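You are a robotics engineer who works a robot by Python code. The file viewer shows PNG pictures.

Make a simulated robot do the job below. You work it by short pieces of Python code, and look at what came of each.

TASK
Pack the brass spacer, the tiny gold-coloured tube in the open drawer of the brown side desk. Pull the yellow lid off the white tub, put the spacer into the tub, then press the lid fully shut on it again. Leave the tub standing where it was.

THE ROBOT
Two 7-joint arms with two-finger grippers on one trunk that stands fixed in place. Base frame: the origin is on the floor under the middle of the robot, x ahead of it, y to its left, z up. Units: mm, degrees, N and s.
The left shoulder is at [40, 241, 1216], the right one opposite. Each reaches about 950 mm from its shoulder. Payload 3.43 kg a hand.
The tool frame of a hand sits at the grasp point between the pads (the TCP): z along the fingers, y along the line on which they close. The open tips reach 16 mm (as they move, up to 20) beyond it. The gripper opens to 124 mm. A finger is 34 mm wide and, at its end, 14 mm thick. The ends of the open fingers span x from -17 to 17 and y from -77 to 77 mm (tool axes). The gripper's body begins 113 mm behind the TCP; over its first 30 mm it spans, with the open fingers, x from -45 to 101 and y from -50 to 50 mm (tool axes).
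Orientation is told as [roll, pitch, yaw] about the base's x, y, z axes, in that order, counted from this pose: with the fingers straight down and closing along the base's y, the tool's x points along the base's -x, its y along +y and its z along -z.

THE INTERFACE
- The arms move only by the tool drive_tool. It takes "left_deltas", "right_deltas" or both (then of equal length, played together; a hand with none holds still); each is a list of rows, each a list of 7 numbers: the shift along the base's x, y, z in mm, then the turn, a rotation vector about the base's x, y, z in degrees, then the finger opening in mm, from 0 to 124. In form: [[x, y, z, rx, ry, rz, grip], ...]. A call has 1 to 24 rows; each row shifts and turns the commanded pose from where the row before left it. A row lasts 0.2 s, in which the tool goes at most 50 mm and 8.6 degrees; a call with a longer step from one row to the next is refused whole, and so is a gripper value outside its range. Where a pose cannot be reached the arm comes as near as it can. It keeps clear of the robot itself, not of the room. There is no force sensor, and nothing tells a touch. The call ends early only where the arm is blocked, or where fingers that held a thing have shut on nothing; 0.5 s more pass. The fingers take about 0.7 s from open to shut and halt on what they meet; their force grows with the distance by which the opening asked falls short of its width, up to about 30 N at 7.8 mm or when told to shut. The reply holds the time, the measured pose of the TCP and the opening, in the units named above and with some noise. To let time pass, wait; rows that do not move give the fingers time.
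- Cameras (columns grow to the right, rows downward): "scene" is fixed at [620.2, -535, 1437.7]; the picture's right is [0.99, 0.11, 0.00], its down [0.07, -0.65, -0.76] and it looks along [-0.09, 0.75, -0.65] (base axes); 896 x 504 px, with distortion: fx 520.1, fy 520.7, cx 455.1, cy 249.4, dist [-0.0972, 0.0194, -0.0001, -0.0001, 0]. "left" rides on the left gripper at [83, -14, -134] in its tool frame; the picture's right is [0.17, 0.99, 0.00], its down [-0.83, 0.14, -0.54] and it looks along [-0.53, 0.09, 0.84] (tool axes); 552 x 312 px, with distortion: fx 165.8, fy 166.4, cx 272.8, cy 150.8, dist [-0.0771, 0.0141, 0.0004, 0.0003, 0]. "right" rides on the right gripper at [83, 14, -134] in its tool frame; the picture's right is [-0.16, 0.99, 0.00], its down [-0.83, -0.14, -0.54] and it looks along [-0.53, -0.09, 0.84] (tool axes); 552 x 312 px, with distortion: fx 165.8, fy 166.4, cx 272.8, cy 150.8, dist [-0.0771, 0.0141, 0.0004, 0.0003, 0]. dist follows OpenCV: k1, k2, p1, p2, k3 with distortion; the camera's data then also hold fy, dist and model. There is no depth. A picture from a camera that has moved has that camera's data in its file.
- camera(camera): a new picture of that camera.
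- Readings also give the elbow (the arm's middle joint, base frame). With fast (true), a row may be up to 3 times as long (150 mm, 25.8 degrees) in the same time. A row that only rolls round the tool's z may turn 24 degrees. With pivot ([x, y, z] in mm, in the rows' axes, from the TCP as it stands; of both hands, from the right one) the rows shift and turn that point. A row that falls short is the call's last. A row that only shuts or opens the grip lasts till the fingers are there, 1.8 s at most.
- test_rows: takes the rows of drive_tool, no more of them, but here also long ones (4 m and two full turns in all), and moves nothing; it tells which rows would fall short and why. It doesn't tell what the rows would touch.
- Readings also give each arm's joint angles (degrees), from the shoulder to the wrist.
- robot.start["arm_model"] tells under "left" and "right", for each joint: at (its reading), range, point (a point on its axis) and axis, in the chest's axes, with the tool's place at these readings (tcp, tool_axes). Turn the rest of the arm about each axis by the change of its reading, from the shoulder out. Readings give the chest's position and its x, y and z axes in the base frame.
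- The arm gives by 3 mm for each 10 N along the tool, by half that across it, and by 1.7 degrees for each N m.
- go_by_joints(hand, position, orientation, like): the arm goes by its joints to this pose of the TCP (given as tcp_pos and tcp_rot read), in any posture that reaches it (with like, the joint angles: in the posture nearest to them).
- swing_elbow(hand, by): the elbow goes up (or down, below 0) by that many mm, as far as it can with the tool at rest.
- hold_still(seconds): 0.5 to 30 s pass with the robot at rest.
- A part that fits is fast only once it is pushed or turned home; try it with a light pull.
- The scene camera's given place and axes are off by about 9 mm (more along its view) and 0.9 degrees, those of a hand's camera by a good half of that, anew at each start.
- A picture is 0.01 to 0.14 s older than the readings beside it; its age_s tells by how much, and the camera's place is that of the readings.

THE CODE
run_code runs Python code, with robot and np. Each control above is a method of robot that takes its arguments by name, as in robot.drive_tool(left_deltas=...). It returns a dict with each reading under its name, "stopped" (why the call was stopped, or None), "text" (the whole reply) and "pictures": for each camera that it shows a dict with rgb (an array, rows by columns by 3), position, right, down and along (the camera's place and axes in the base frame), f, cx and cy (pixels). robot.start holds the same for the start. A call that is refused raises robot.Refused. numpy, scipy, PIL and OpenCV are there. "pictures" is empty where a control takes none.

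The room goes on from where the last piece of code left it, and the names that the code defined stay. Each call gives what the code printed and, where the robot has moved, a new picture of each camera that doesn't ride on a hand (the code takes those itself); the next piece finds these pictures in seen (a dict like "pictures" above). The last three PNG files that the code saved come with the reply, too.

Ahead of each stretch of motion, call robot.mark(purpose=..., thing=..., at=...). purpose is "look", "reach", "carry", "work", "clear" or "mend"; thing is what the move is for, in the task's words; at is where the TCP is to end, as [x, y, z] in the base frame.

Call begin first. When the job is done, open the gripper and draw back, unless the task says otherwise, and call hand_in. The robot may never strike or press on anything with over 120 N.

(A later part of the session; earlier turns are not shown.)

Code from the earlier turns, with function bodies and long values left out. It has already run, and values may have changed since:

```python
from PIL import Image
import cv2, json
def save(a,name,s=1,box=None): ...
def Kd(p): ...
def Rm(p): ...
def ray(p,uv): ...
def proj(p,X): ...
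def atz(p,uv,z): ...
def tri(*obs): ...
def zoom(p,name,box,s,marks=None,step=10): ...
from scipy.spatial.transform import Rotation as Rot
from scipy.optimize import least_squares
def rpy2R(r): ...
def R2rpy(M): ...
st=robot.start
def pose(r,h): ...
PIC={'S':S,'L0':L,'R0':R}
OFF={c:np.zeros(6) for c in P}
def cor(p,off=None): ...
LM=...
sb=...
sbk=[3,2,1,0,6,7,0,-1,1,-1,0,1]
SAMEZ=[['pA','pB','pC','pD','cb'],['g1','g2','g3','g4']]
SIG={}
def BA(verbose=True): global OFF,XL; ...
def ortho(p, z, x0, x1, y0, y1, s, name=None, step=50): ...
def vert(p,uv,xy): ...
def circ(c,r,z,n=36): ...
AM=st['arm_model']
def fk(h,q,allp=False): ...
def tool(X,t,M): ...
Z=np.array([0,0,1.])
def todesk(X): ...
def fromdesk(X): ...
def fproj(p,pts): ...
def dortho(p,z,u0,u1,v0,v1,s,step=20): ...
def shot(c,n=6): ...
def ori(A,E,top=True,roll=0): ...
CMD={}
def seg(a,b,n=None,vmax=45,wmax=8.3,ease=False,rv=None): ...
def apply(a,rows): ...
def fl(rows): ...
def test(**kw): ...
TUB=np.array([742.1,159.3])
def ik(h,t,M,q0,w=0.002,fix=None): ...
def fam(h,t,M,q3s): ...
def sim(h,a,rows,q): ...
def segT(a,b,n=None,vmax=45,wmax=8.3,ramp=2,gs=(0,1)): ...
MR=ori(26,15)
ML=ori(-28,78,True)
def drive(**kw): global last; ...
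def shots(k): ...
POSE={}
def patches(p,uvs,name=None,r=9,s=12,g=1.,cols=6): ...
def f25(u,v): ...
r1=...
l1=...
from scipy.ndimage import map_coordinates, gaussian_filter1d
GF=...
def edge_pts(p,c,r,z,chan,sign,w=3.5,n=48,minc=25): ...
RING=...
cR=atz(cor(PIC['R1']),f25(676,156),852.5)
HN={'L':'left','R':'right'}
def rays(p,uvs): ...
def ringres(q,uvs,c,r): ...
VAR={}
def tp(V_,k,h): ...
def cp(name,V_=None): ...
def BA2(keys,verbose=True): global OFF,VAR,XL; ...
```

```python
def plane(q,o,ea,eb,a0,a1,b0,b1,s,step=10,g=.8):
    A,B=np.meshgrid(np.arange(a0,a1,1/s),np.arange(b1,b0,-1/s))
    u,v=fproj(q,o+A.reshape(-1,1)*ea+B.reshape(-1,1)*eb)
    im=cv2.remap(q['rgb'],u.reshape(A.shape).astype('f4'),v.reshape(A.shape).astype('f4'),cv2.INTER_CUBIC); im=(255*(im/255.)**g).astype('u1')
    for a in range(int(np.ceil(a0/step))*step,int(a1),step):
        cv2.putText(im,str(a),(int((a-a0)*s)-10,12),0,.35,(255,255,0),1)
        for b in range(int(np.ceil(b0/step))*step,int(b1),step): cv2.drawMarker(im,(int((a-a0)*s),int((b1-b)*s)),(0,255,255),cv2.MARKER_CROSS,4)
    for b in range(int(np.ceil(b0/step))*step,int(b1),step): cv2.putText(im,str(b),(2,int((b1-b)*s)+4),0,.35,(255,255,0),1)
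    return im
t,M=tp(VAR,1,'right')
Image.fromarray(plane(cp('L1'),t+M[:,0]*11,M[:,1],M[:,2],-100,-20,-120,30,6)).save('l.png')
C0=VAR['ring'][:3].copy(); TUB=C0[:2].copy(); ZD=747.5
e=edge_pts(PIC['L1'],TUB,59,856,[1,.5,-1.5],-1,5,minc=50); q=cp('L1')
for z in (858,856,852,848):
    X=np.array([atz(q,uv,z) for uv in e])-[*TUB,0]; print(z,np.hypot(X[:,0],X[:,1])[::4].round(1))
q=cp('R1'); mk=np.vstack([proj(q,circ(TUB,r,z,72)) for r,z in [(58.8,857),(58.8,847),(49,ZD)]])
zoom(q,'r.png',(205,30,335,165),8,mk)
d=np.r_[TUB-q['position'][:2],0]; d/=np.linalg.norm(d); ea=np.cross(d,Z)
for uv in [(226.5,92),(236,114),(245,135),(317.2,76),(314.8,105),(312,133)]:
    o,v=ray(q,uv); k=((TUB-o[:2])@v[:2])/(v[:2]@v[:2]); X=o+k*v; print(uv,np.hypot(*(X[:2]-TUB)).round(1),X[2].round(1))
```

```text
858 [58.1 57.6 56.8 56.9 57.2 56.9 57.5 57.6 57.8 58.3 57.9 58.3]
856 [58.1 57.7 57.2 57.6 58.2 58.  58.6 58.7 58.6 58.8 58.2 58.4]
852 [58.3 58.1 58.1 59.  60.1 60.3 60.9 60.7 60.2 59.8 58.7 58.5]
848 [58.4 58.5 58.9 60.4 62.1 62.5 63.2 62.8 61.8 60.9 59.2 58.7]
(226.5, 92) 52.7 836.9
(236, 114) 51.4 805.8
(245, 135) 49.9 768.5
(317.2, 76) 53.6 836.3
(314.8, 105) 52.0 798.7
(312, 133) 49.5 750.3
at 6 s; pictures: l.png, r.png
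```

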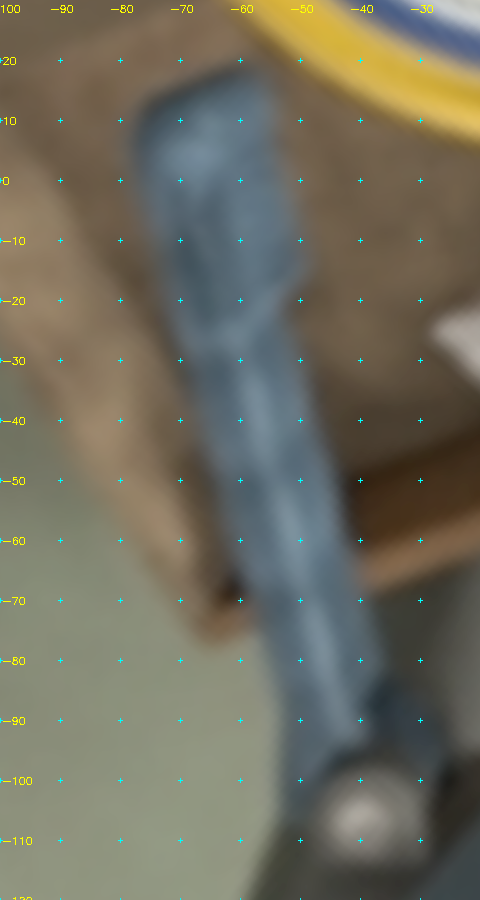

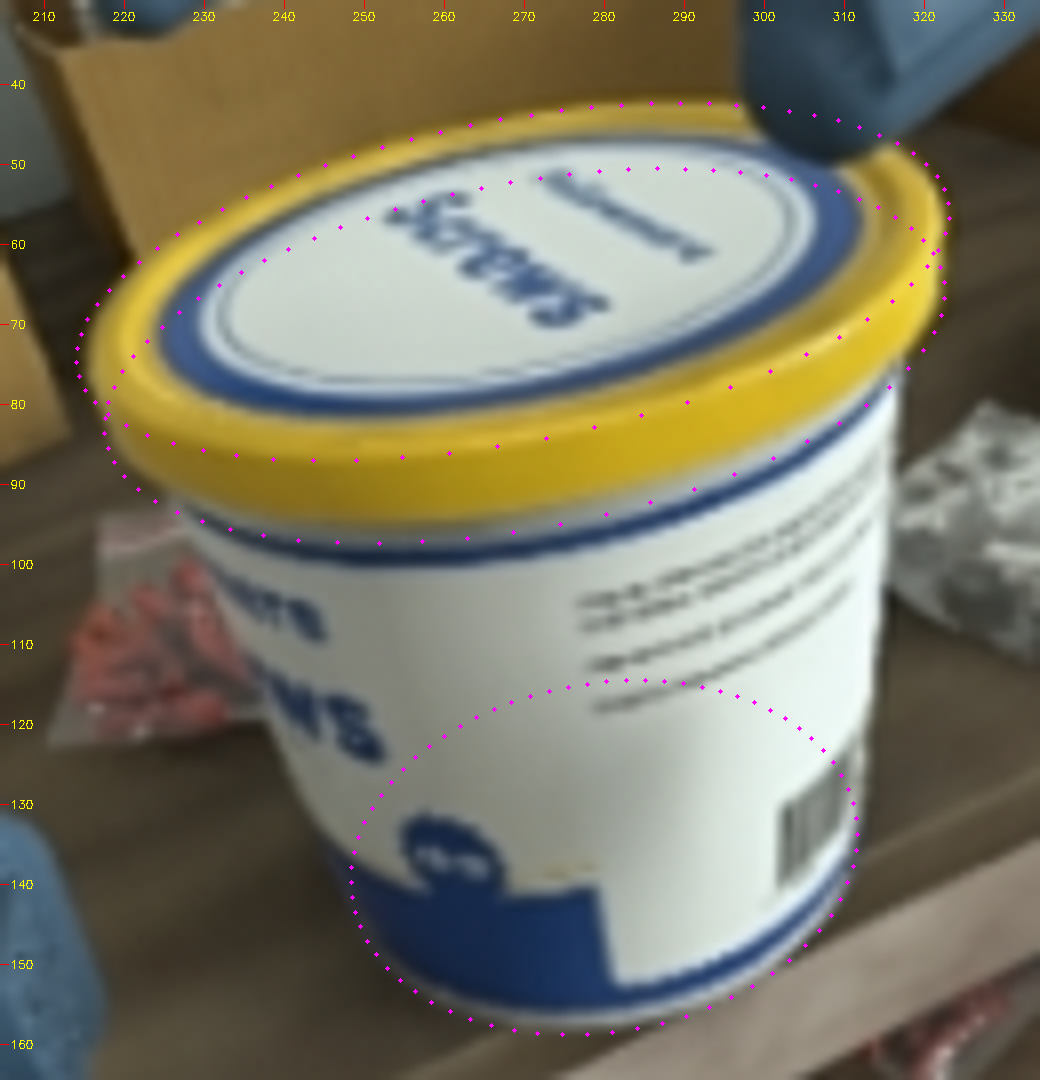

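```python
t,M=tp(VAR,1,'left')
ims=[]
for x in (-11,11):
    ims.append(np.hstack([plane(cp('L1'),t+M[:,0]*x,M[:,1],M[:,2],-85,-45,-35,30,8,5),plane(cp('L0'),tp(VAR,0,'left')[0]+tp(VAR,0,'left')[1][:,0]*x,*tp(VAR,0,'left')[1].T[1:],45,85,-35,30,8,5)]+[plane(cp('R1'),tp(VAR,1,'right')[0]+tp(VAR,1,'right')[1][:,0]*x,*tp(VAR,1,'right')[1].T[1:],a0,a0+40,-35,30,8,5) for a0 in (-85,45)]))
Image.fromarray(np.vstack(ims)).save('l.png')
zoom(PIC['R1'],'r.png',(195,0,355,70),8)
```

```text
at 6 s; pictures: l.png, r.png
```

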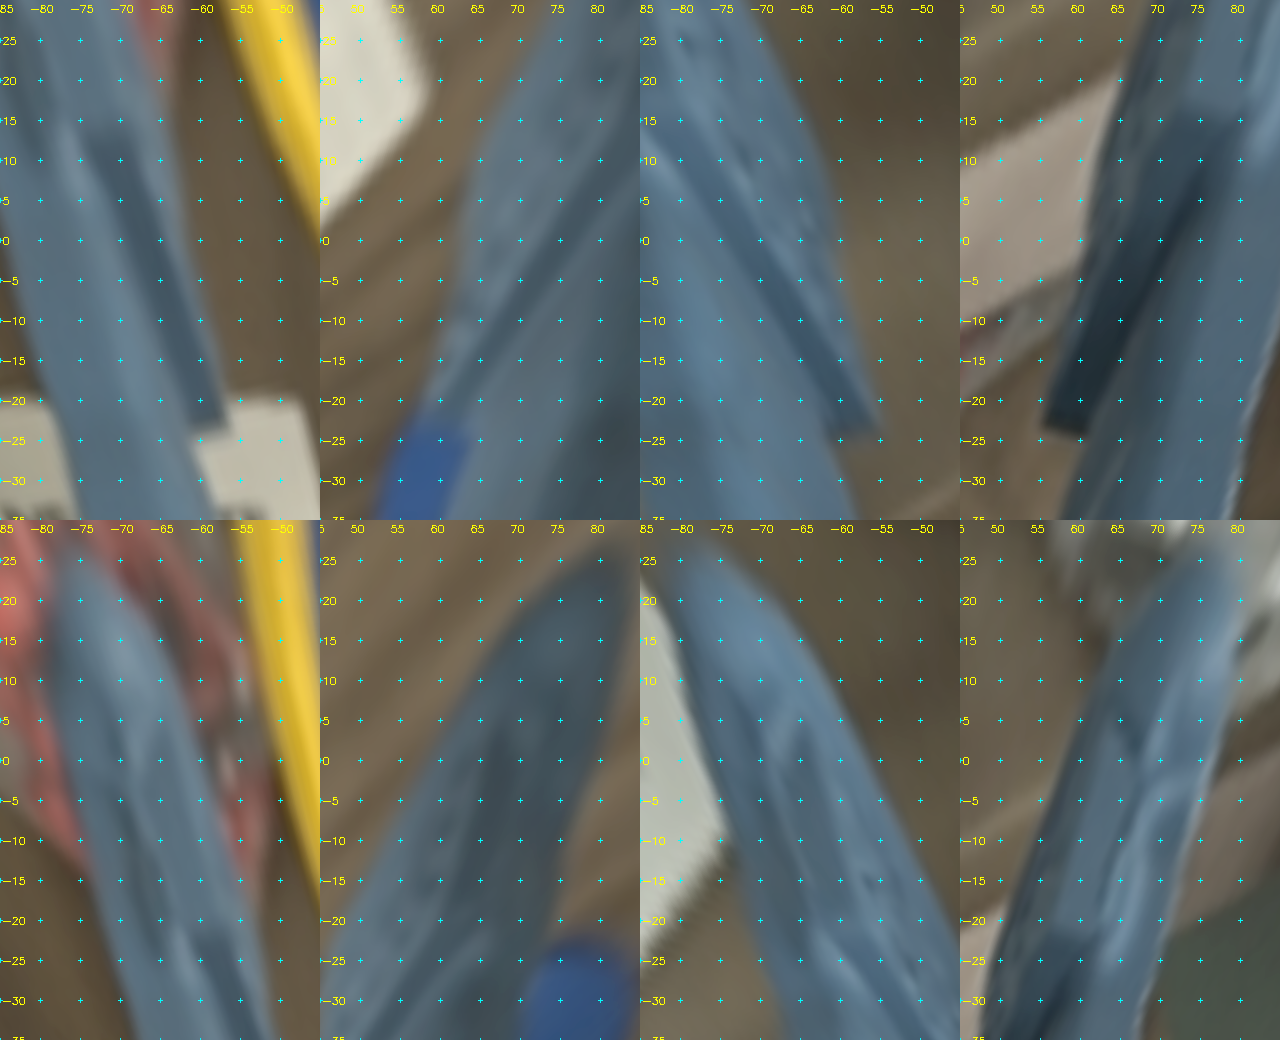

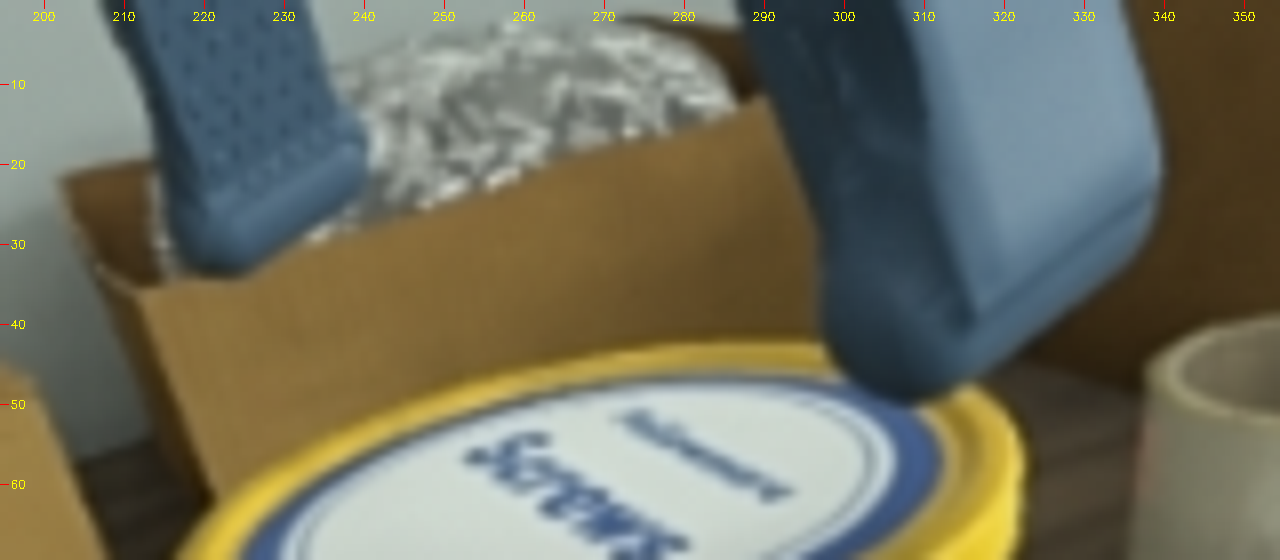

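```python
for h in AM:
    t,M=tp(VAR,1,h); CMD[h]=[t,M,124.]
GR=np.array([*TUB,793.])-MR[:,2]*2; GL=np.array([*TUB,853.])-ML[:,2]*3
rr=segT(CMD['right'],[GR,MR,124],n=6); rl=segT(CMD['left'],[GL,ML,124],n=6)
r=test(left=rl,right=rr)
if 'every row' in r['text']:
    robot.mark(purpose='reach',thing='white tub and its yellow lid',at=[float(x) for x in GL])
    drive(left=rl,right=rr); shots(2)
    save(PIC['L2']['rgb'],'l.png',2.5); save(PIC['R2']['rgb'],'r.png',2.5)
    zoom(PIC['S2'],'s.png',(480,170,660,320),6,step=20)
def fitring(name,c0,w=4,free=(0,1),r=None,tilt=False):
    r=r or VAR['ring'][3]; q=cp(name); e=edge_pts(PIC[name],c0,r,c0[2],[1,0,-.5],1,w,minc=60)
    def mk(x):
        c=np.array(c0,float); c[list(free)]=x; return c
    s=least_squares(lambda x:ringres(q,e,mk(x),r),np.array(c0)[list(free)],loss='cauchy',f_scale=.3)
    print(name,'ring',mk(s.x).round(2),'n',len(e),'res',np.median(np.abs(s.fun)).round(2)); return mk(s.x)
for n,h in [('L2','left'),('R2','right')]:
    c=fitring(n,C0,free=(0,1,2)); t,M=POSE[2][h]; print(tool(c,t,M),tool([c[0],c[1],793],t,M))
fitring('S2',C0); fitring('S0',C0)
```

```text
every row is in reach
stopped None t 8.0
left [743.8 161.5 856. ] err [0.8 2.2 0.1] [ 0.08 -0.27  0.04] grip 123.7 [71.3, 14.5, -66.3, 44.3, -143.2, 92.4, -29.4]
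right [741.  158.6 791.1] err [-0.8  0.4 -2.4] [ 0.09 -0.29 -0.19] grip 124.1 [61.6, -8.0, -112.4, 41.4, -21.3, -38.8, -43.0]
L2 ring [745.62 160.36 854.83] n 42 res 0.06
[1.8 0.2 1.6] [-11.2   0.4  62. ]
R2 ring [743.84 158.46 856.71] n 35 res 0.11
[ 64.1   1.4 -14.2] [2.5 1.4 1.9]
S2 ring [743.39 159.14 856.26] n 38 res 0.09
S0 ring [743.41 159.18 856.26] n 48 res 0.08
at 8 s; pictures: scene, l.png, r.png, s.png
```

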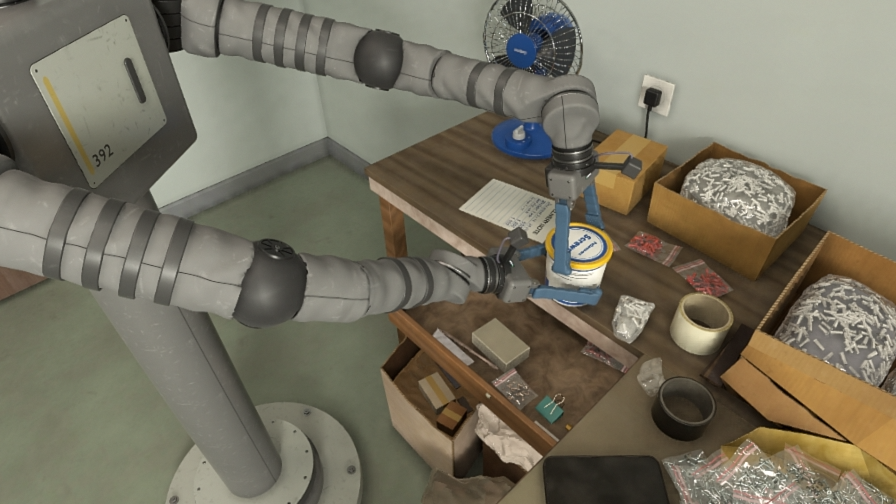

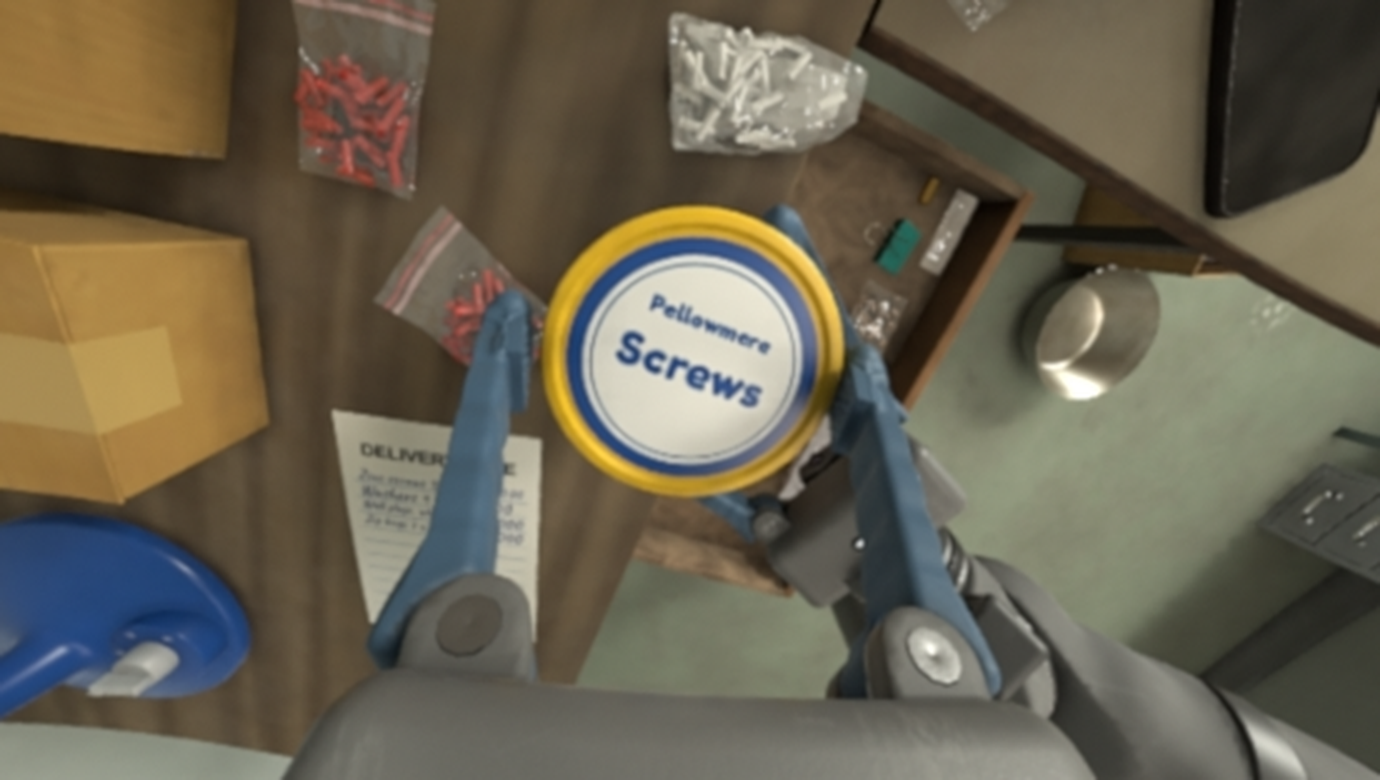

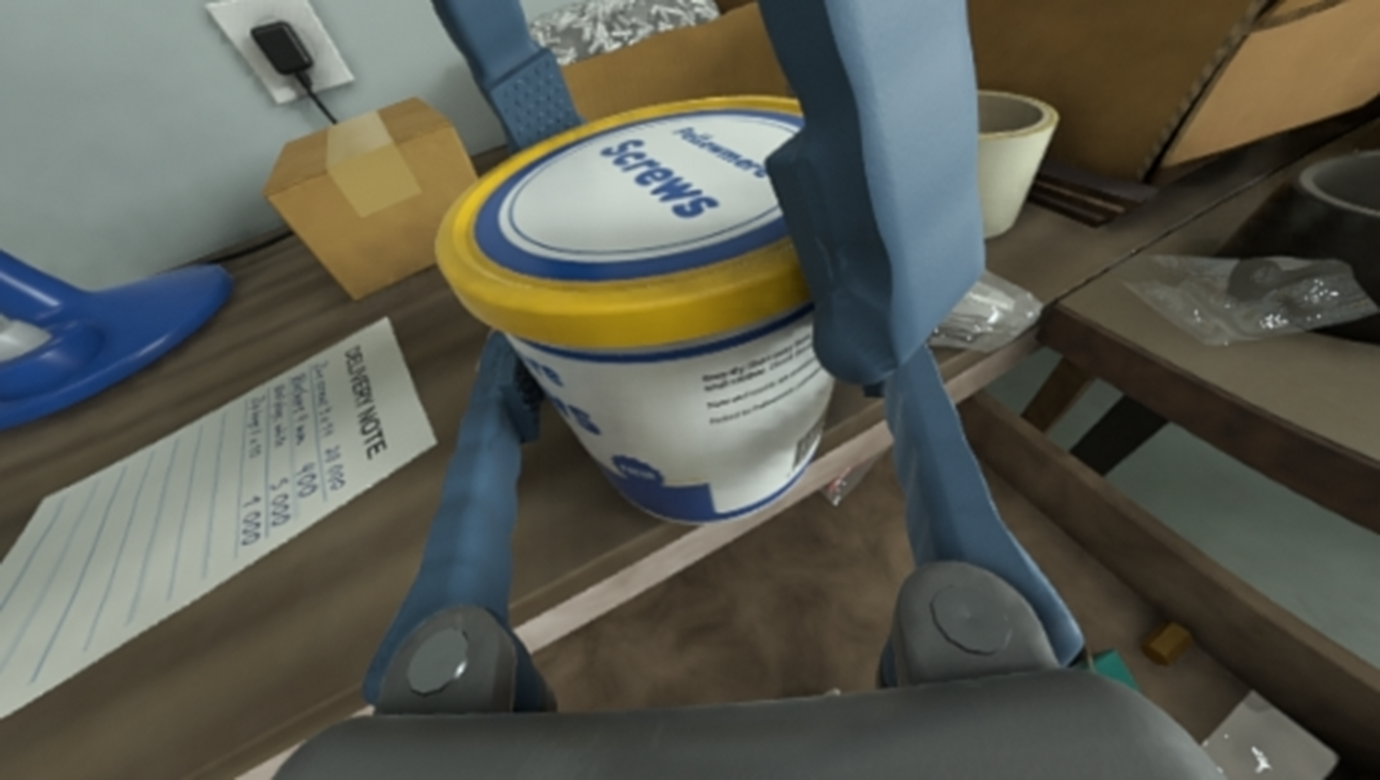

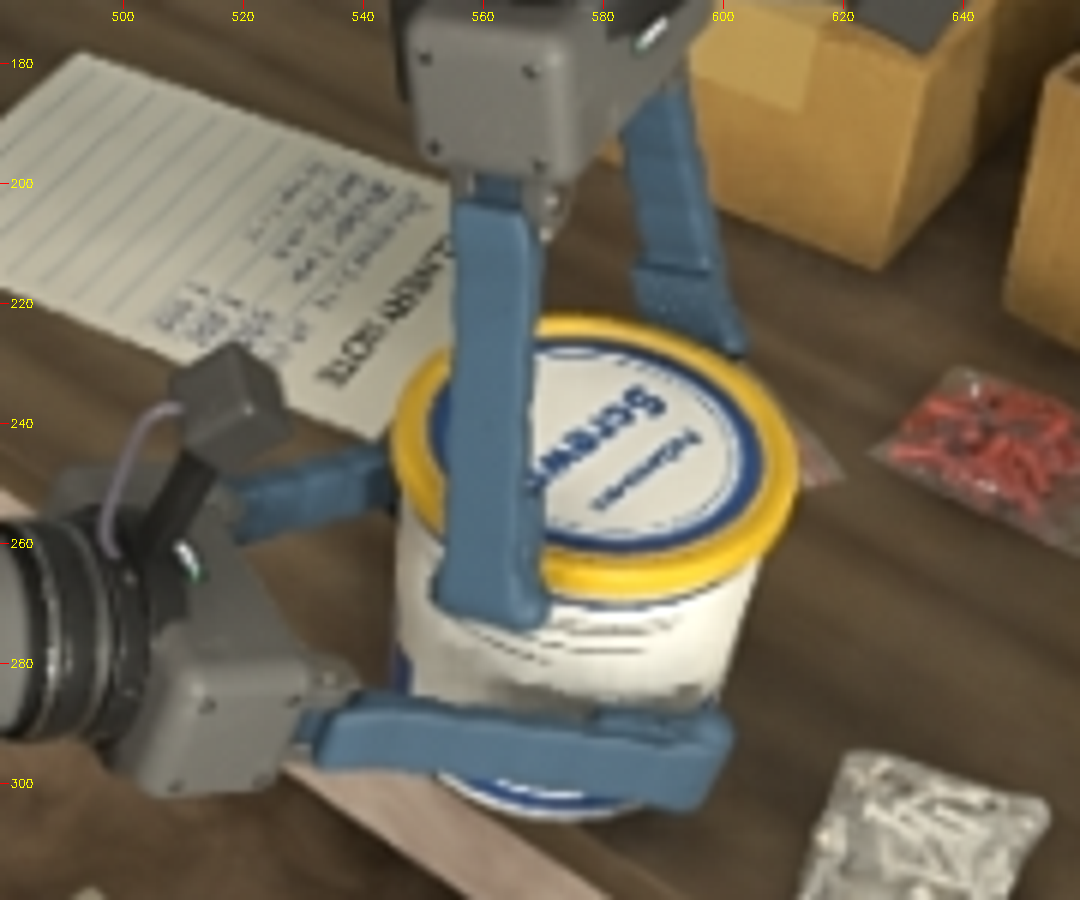

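```python
for k in (0,1,2):
    for n,h in HN.items():
        p=PIC[n+str(k)]; t,M=POSE[k][h]; print(k,h,tool(p['position'],t,M),(p['along']@M).round(4),(p['right']@M).round(4))
q=cp('L2'); t,M=POSE[2]['left']
c=fitring('L2',[745.6,160.4,854.8],free=(0,1,2))
Image.fromarray(plane(q,np.array([t[0],t[1],c[2]]),M[:,1],np.cross(Z,M[:,1]),-85,85,-70,70,6,10)).save('l.png')
for n,uv in dict(pC=f25(331,410),pD=f25(542,438),cb=f25(271,420),fr=f25(1038,195),spacer=f25(929,190)).items(): print(n,(proj(q,XL[n])[0]-uv).round(1))
```

```text
0 left [  83.6  -11.9 -135.4] [-0.5348  0.0892  0.8403] [0.1659 0.9861 0.001 ]
0 right [  83.1   15.7 -133.3] [-0.533  -0.0874  0.8416] [-0.1639  0.9865 -0.0014]
1 left [  82.8  -15.3 -135.6] [-0.5332  0.0896  0.8412] [0.1677 0.9859 0.0013]
1 right [  82.7   12.1 -133. ] [-0.5317 -0.0906  0.842 ] [-0.1655  0.9862  0.0016]
2 left [  83.6  -16.  -134.1] [-0.5324  0.0902  0.8417] [ 1.670e-01  9.859e-01 -1.000e-04]
2 right [  83.5   12.9 -133.8] [-0.5336 -0.0907  0.8409] [-1.672e-01  9.859e-01  3.000e-04]
L2 ring [745.62 160.38 854.72] n 45 res 0.06
pC [1.1 1.2]
pD [1.3 1.4]
cb [-0.2  2.7]
fr [0.4 0.5]
spacer [1.  0.8]
at 8 s; pictures: l.png
```

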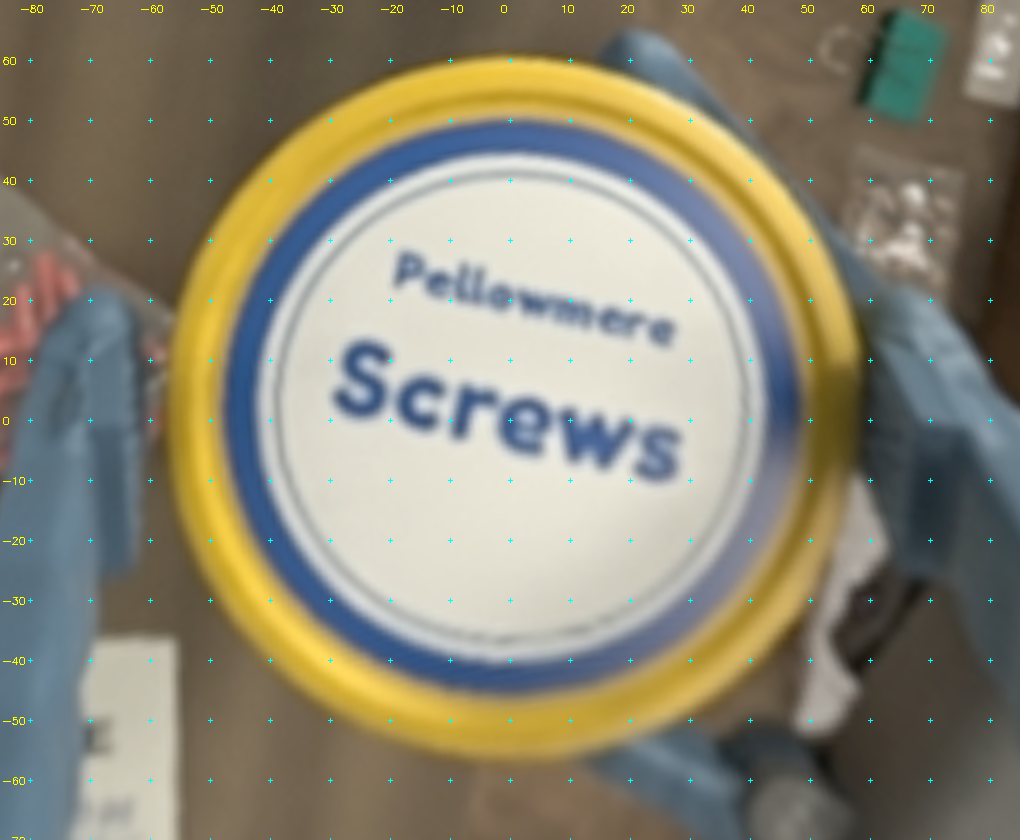

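```python
def mount(h):
    s=1 if h=='left' else -1
    a=np.array([-.533,.09*s,.8413]); a/=np.linalg.norm(a); r=np.array([.1665*s,.986,0]); r-=a*(a@r); r/=np.linalg.norm(r)
    return np.array([83,-14.*s,-134]),np.stack([r,np.cross(a,r),a],1)
def campose(p):
    c,A=mount(p['cam']); M=Rot.from_matrix(Rm(p)@A.T).as_matrix(); return p['position']-M@c,M
RD={k:POSE[k] for k in POSE}
for k in (0,1,2): POSE[k]={h:campose(PIC[n+str(k)]) for n,h in HN.items()}
def shots(k):
    for c,n in [('scene','S'),('left','L'),('right','R')]: PIC[n+str(k)]=shot(c,2)
    RD[k]={h:pose(last,h) for h in AM}; POSE[k]={h:campose(PIC[n+str(k)]) for n,h in HN.items()}
    for h in AM: print(h,'cam-derived',POSE[k][h][0].round(1),'minus cmd',(POSE[k][h][0]-CMD[h][0]).round(1),Rot.from_matrix(POSE[k][h][1]@CMD[h][1].T).as_rotvec(degrees=True).round(2))
for k in (0,1,2):
    for h in AM: print(k,h,POSE[k][h][0].round(1),RD[k][h][0])
l2=dict(pC=f25(331,410),pD=f25(542,438),fr=f25(1038,194),spacer=f25(929,190),w1=f25(958,188),w2=f25(980,198))
r2=dict(pB=f25(43,498),pC=f25(388,316),pD=f25(438,442),cb=f25(353,301),w1=f25(1252,690),w2=f25(1339,755),spacer=f25(1166,643))
patches(PIC['R2'],r2,'r.png',g=.8,r=13,s=8,cols=7); patches(PIC['L2'],l2,'l.png',g=.8)
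for k,d in [('R2',r2),('L2',l2)]:
    for n,uv in d.items(): LM[n][k]=uv
RING['L2']=edge_pts(PIC['L2'],[745.6,160.4],48.2,854.8,[1,0,-.5],1,4,minc=60)
e=edge_pts(PIC['R2'],[743.8,158.5],48.2,856.7,[1,0,-.5],1,3,minc=60); RING['R2']=e[np.abs(ringres(cp('R2'),e,np.array([743.84,158.46,856.71]),48.18))<.8]
BA2([0,1,2])
C0=VAR['ring'][:3].copy(); TUB=C0[:2].copy()
print(tool([*TUB,C0[2]-3],*tp(VAR,2,'left')),tool([*TUB,793],*tp(VAR,2,'right')))
```

```text
0 left [ 348.9  227.2 1175.3] [ 349.5  225.3 1173.8]
0 right [ 399.5 -113.9 1074.3] [ 399.8 -116.  1075. ]
1 left [740.4 160.4 899.8] [740.3 158.9 898.3]
1 right [668.5 125.  815.1] [668.4 122.8 815.5]
2 left [745.3 163.  856.2] [743.8 161.5 856. ]
2 right [740.7 159.8 791.4] [741.  158.6 791.1]
pA [504.8 382.2 746.4] [-506.6   55.2] S:-0.2,-0.1 R0:0.1,0.6 L0:0.0,0.6 R1:-0.1,0.2 L1:0.0,-0.3
pB [573.6 514.1 746.4] [-538.9  200.4] S:0.2,-0.1 R0:-0.1,-0.0 L0:-0.1,0.0 R1:0.0,-0.3 R2:-0.1,0.2
pC [761.1 415.5 746.6] [-331.9  245.8] S:0.5,-0.0 R0:0.1,-0.2 L0:-0.1,-0.5 R1:-0.0,0.2 L1:0.0,0.1 R2:-0.2,-0.2 L2:0.1,-0.1
pD [691.7 282.9 746.6] [-299.6   99.6] S:-0.1,-0.1 R0:-0.1,0.3 L0:0.3,-0.1 L1:-0.2,0.1 R2:0.2,0.1 L2:0.1,0.1
g1 [606.1 147.1 659.8] [-277.6  -59.4] S:-0.0,0.0 L0:0.1,-0.4 R1:0.1,-0.1
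g2 [676.9  79.8 659.7] [-180.1  -65.3] S:0.0,-0.0 R0:0.0,0.2 L0:-0.5,-0.3 R1:-0.2,-0.0
g3 [634.5  36.  659.9] [-184.3 -126.1] S:-0.1,0.8 R0:0.3,0.3 R1:-0.1,-0.2 L1:-0.1,0.4
g4 [563.6 103.2 659.6] [-281.9 -120.3] S:-0.4,-0.2 L0:0.1,1.1 L1:0.3,-0.2
knob [606.7 -36.6 664.8] [-158.8 -199.5] S:0.0,-0.0 R0:-0.1,0.0 L0:0.1,-0.0
spacer [754.  -70.7 636.9] [ -24.2 -130.8] R0:0.5,-0.2 L0:0.7,-0.1 R1:0.4,0.3 L1:0.3,-0.1 R2:-0.1,-0.2 L2:0.0,0.1
cb [767.5 468.2 746.8] [-361.   290.2] S:-0.4,0.2 R0:0.1,-0.4 L0:0.4,-0.1 R1:-0.2,-0.2 L1:-0.1,-0.1 R2:0.7,0.0
apron [258.7 522.8 686. ] [-785.3    4.3] S:0.1,-0.1 R0:-0.1,-0.1
b1 [ 47.7 239.   42.4] [-764.  -348.8] S:-0.3,0.0 L0:0.1,0.6
clip1 [691.6 -29.7 630.4] [ -98.3 -139.6] S:0.0,-0.0 R0:-0.1,-0.1
clip2 [719.4 -61.1 633.4] [ -56.9 -145.6] S:0.0,-0.0 R0:-0.1,-0.1
bag1 [696.1  -4.5 630.7] [-111.1 -117.4] S:0.0,-0.0 R0:-0.0,-0.0
pap1 [573.8  57.2 630.6] [-244.4 -148.9] S:0.3,0.3 R0:0.3,0.3 L0:0.4,-0.5 L1:0.3,0.4
w1 [ 747.2 -101.3  632.1] [  -9.7 -158.5] R1:0.1,0.1 L1:0.2,0.3 R2:-0.3,-0.1 L2:0.6,-0.0
w2 [ 733.9 -118.3  632.3] [  -8.9 -180.1] R1:0.1,-0.3 L1:-0.2,-0.1 R2:-0.0,0.2 L2:-0.4,-0.1
fr [ 729.8 -136.3  674. ] [  -0.4 -196.5] R1:0.3,-0.1 L1:0.2,0.0 L2:-0.7,0.0
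R1rh:-0.1,-0.1 R1rh:-0.4,0.1 L1lh:0.0,-0.0 L1lh:0.1,0.0 R1rp:0.2,-0.2 R1rp:1.0,0.2 L1lp:-0.4,0.0 L1lp:-0.7,-0.3 S1lh:0.2,-0.7 S1rh:-0.8,-1.0 S1rh:0.4,-0.4 S0rh:-0.5,0.1 S0rs1:0.2,-0.1 S0rs1:0.0,0.1 S0rs2:-0.0,0.3 S0rs2:0.2,-0.0 S1ls1:-0.1,-0.5 S1ls1:-0.0,0.2 S1ls2:0.1,0.0 S1ls2:-0.5,-0.2 S1rs1:0.1,0.0 S1rs2:-0.2,-0.2 S1rs1:0.1,0.1 S1rs2:-0.1,0.0 L1rh:0.2,-0.8 L1rh:0.0,0.3 S0lt:0.3,0.1 S0rt:0.9,-0.1 S1lt:-0.1,0.3
ring S0 0.07 0.11
ring L1 -0.01 0.09
ring R1 0.06 0.24
ring L2 -0.03 0.1
ring R2 0.0 0.12
('o', 'scene') [  2.23   0.77 -11.71  -0.54  -0.93   0.15] [1.4 1.5 1.4 0.1 0.1 0.1]
('o', 'left') [-3.77  0.88 -0.17 -0.02  0.32  0.11] [0.4 0.6 0.9 0.1 0.1 0.1]
('o', 'right') [-3.45  5.58  7.92 -0.4   0.41 -0.25] [0.3 0.6 0.9 0.1 0.1 0.1]
('d', 0, 'left') [-0.06  0.37 -0.13  0.18  0.05  0.18] [0.7 0.8 0.7 0.2 0.2 0.2]
('d', 0, 'right') [ 0.06  0.32  0.68  0.   -0.03  0.01] [0.7 0.7 0.7 0.1 0.2 0.2]
('d', 1, 'left') [ 0.93  0.06 -0.56  0.02 -0.01 -0.06] [0.6 0.5 0.5 0.1 0.2 0.2]
('d', 1, 'right') [-0.22 -0.54 -0.05 -0.07  0.    0.19] [0.5 0.5 0.5 0.1 0.2 0.1]
('d', 2, 'left') [-1.13 -0.76  0.3   0.01  0.05  0.01] [0.7 0.5 0.5 0.2 0.2 0.2]
('d', 2, 'right') [ 0.26  0.3  -0.25 -0.03 -0.05  0.16] [0.6 0.5 0.5 0.1 0.1 0.1]
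b [144.03   0.3  134.48] [0.5 0.2 4. ]
ring [744.42 160.93 855.86  48.3 ] [0.6 0.5 0.8 0.2]
('g', 'h') [  12.5    39.   -103.63] [0.7 0.3 0.8]
('g', 'p') [ 16.48  58.42 -16.34] [2.5 1.5 3.1]
('g', 's1') [  15.01   49.65 -148.5 ] [0.4 1.3 0.9]
('g', 's2') [  15.1    49.96 -121.76] [0.4 1.3 0.9]
('g', 't') [ 0.   73.3  15.74] [1.  1.4 0.9]
cost 45.20528279444599
[0.  1.  3.7] [2.7 0.8 2.9]
at 8 s; pictures: r.png, l.png
```

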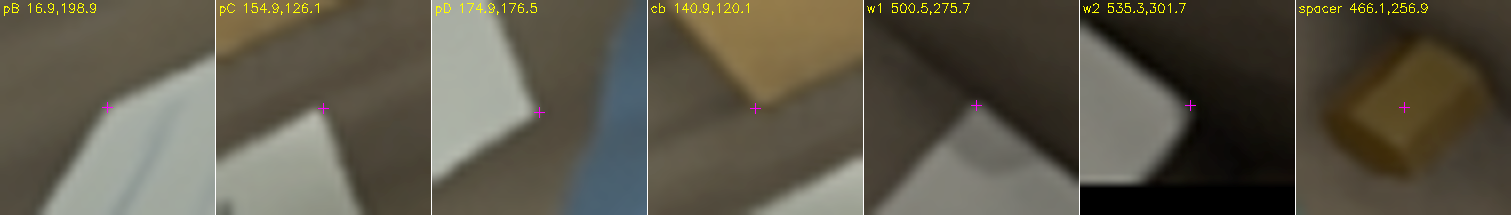

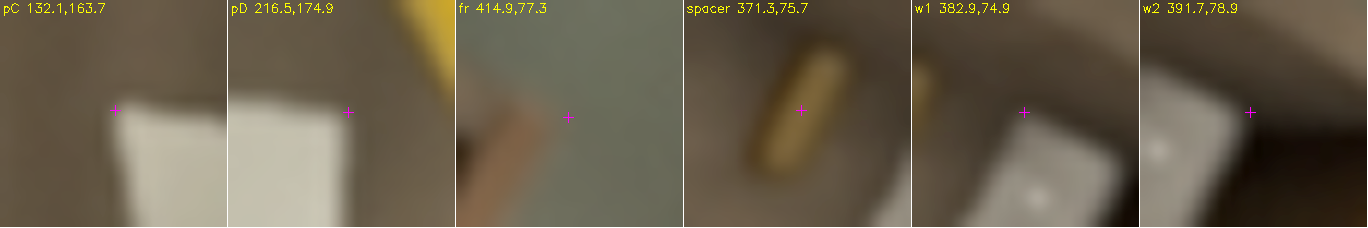

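```python
robot.mark(purpose='reach',thing='white tub and its yellow lid',at=[float(x) for x in GL])
dr=MR[:,1]*.7; dl=ML[:,1]*.9
drive(right=[[*dr,0,0,0,112],[0,0,0,0,0,0,104],[0,0,0,0,0,0,90],[0,0,0,0,0,0,90]],left=[[*dl,0,0,0,124],[0,0,0,0,0,0,124],[0,0,0,0,0,0,116],[0,0,0,0,0,0,102]])
shots(3)
def lidinhand(k,c0,w=4):
    # full pose of the label circle from the left camera
    name='L'+str(k); q=cp(name); r=VAR['ring'][3]; e=edge_pts(PIC[name],c0,r,c0[2],[1,0,-.5],1,w,minc=60); v=rays(q,e); o=q['position']
    def f(x):
        n=np.array([x[3],x[4],1.]); X=o+v*(((x[:3]-o)@n)/(v@n))[:,None]; return np.linalg.norm(X-x[:3],axis=1)-r
    s=least_squares(f,[*c0,0,0],loss='cauchy',f_scale=.3); t,M=POSE[k]['left']
    print(name,'centre',s.x[:3].round(1),'tilt',np.degrees(s.x[3:]).round(1),'in hand',tool(s.x[:3],t,M),'n',len(e),np.median(np.abs(s.fun)).round(2)); return s.x
lidinhand(2,C0); lidinhand(3,C0); fitring('S0',C0); fitring('S3',C0)
save(PIC['L3']['rgb'],'l.png',2); save(PIC['R3']['rgb'],'r.png',2)
```

```text
stopped None t 10.1
left [743.2 160.  855.6] err [ 0.6  1.4 -0.3] [-0.05 -0.31  0.02] grip 119.9 [71.3, 14.4, -66.3, 44.2, -143.2, 92.3, -29.3]
right [741.3 158.3 790. ] err [-0.8  0.7 -3.5] [ 0.07  0.03 -0.11] grip 105.7 [61.6, -7.9, -112.3, 41.3, -21.5, -38.5, -43.0]
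left cam-derived [743.8 160.5 856.7] minus cmd [1.2 2.  0.7] [-0.09 -0.29  0.  ]
right cam-derived [741.  159.2 791.6] minus cmd [-1.1  1.7 -1.9] [ 0.17 -0.18 -0.2 ]
L2 centre [744.5 160.9 855.9] tilt [-0.2 -0.3] in hand [0.1 2.2 0.4] n 45 0.07
L3 centre [744.2 160.9 856.3] tilt [-0.1 -0.3] in hand [ 0.2 -0.5  0.4] n 46 0.03
S0 ring [744.3  161.08 855.86] n 48 res 0.09
S3 ring [744.6  161.55 855.86] n 39 res 0.08
at 10 s; pictures: scene, l.png, r.png
```

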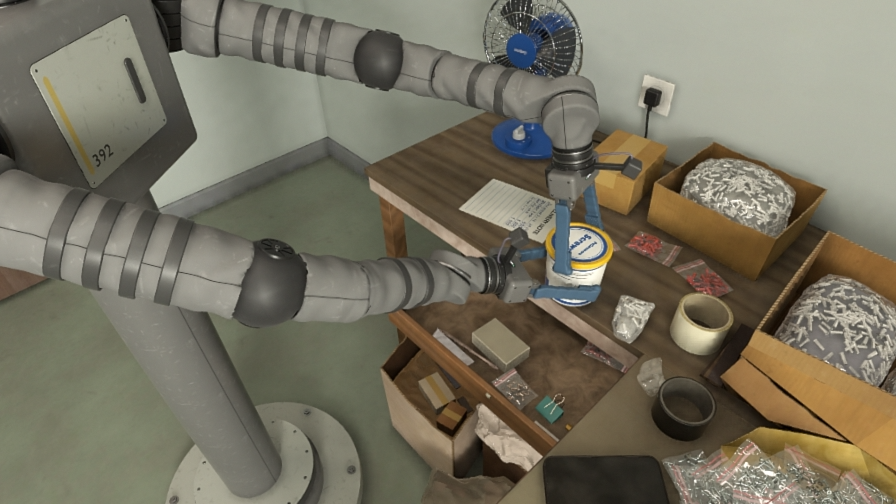

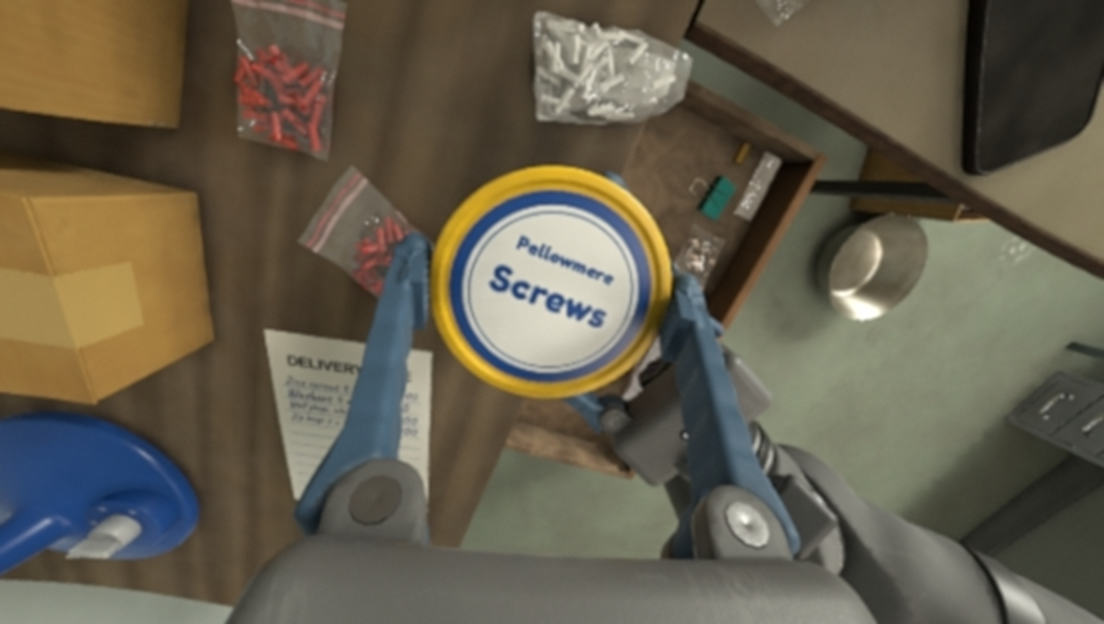

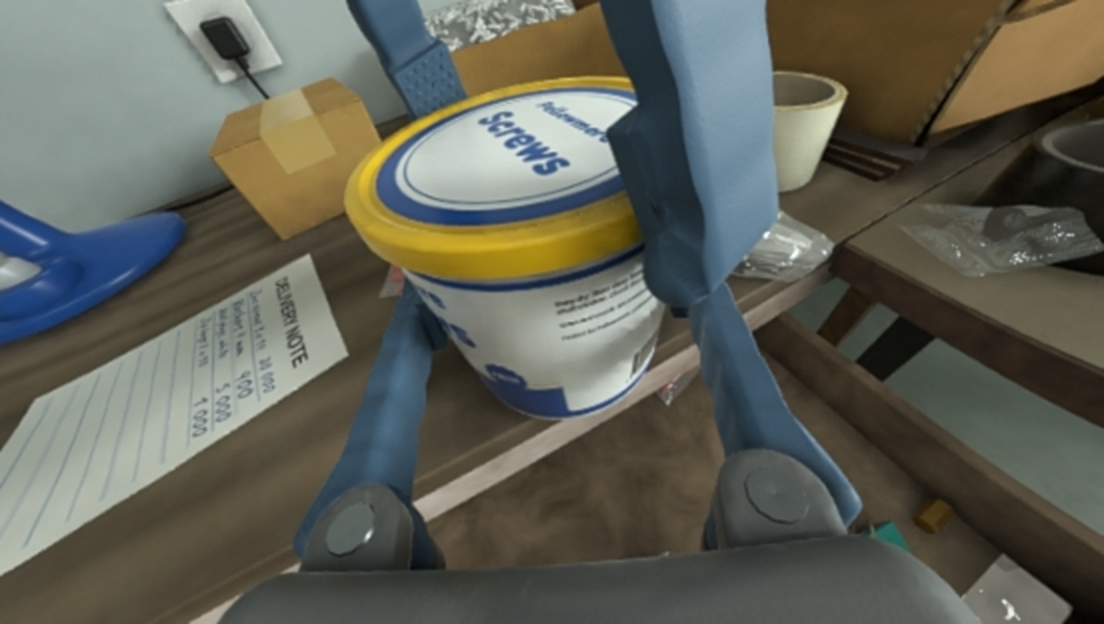

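```python
HOME_L=[CMD['left'][0].copy(),CMD['left'][1].copy(),102]; HOME_R=[CMD['right'][0].copy(),CMD['right'][1].copy(),90]
robot.mark(purpose='work',thing='yellow lid',at=[float(x) for x in HOME_L[0]+Z*16])
drive(left=[[0,0,2,0,0,0,102]]*8)
shots(4)
lidinhand(4,C0+POSE[4]['left'][0]-POSE[3]['left'][0],6)
save(PIC['L4']['rgb'],'l.png',2); save(PIC['R4']['rgb'],'r.png',2); zoom(PIC['S4'],'s.png',(480,170,660,320),5,step=20)
```

```text
stopped None t 12.1
left [744.  158.7 870.8] err [ 1.4  0.1 -1.1] [-0.05 -0.31  0.02] grip 119.9 [72.6, 14.9, -66.8, 45.3, -142.9, 94.1, -29.4]
right [741.3 158.3 790. ] err [-0.8  0.7 -3.5] [ 0.05  0.02 -0.21] grip 105.7 [61.6, -8.0, -112.3, 41.2, -21.5, -38.5, -43.0]
left cam-derived [744.1 160.7 872.8] minus cmd [1.6 2.2 0.9] [ 0.02 -0.27  0.1 ]
right cam-derived [741.1 159.2 791.6] minus cmd [-1.   1.6 -1.9] [ 0.17 -0.19 -0.2 ]
L4 centre [744.5 161.1 872. ] tilt [ 1.3 -1. ] in hand [-0.  -0.5  0.9] n 46 0.04
at 12 s; pictures: scene, l.png, r.png, s.png
```

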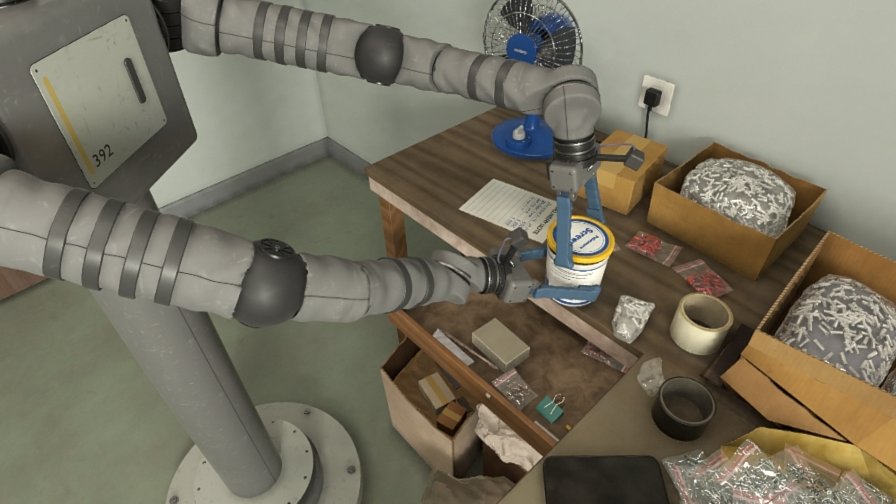

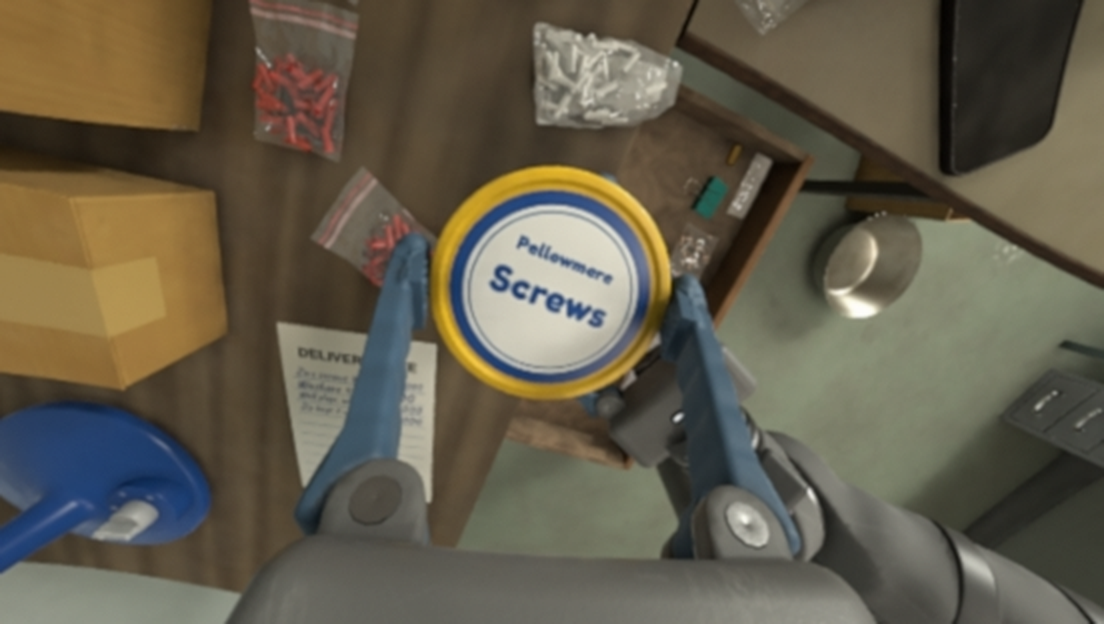

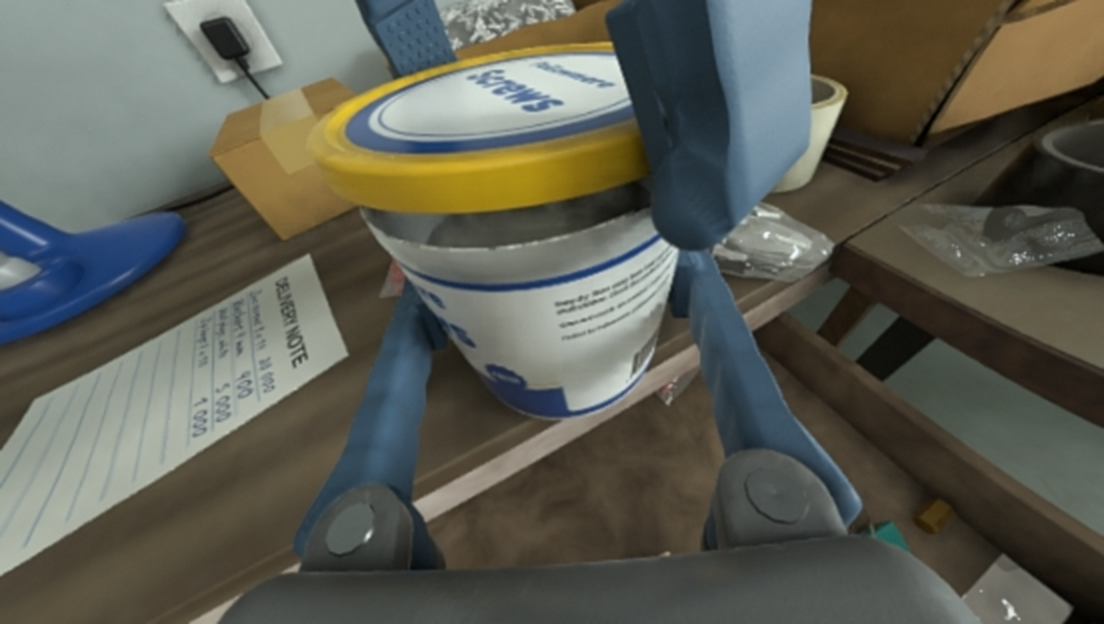

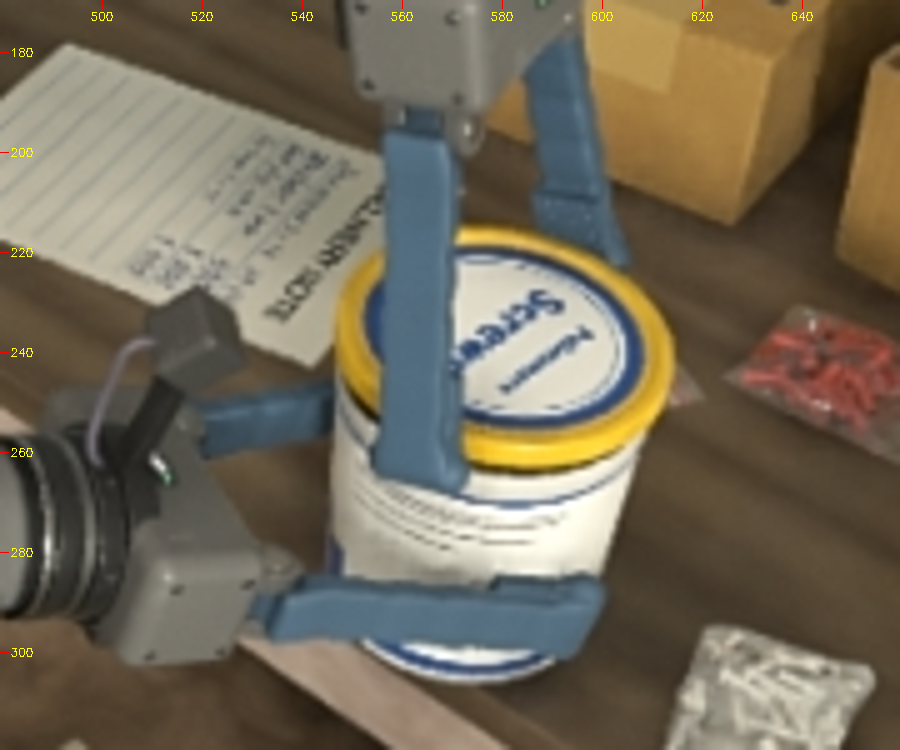

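```python
Image.fromarray(np.vstack([np.hstack([dortho(cp(n),z,-70,20,-205,-85,4,10) for n in ('S0','R1','R4','L2')]) for z in (668,637)])).save('l.png')
a=PIC['R4']['rgb']; a=(255*(a/255.)**.65).astype('u1')
zoom(a,'r.png',(400,150,552,312),7)
```

```text
at 12 s; pictures: l.png, r.png
```

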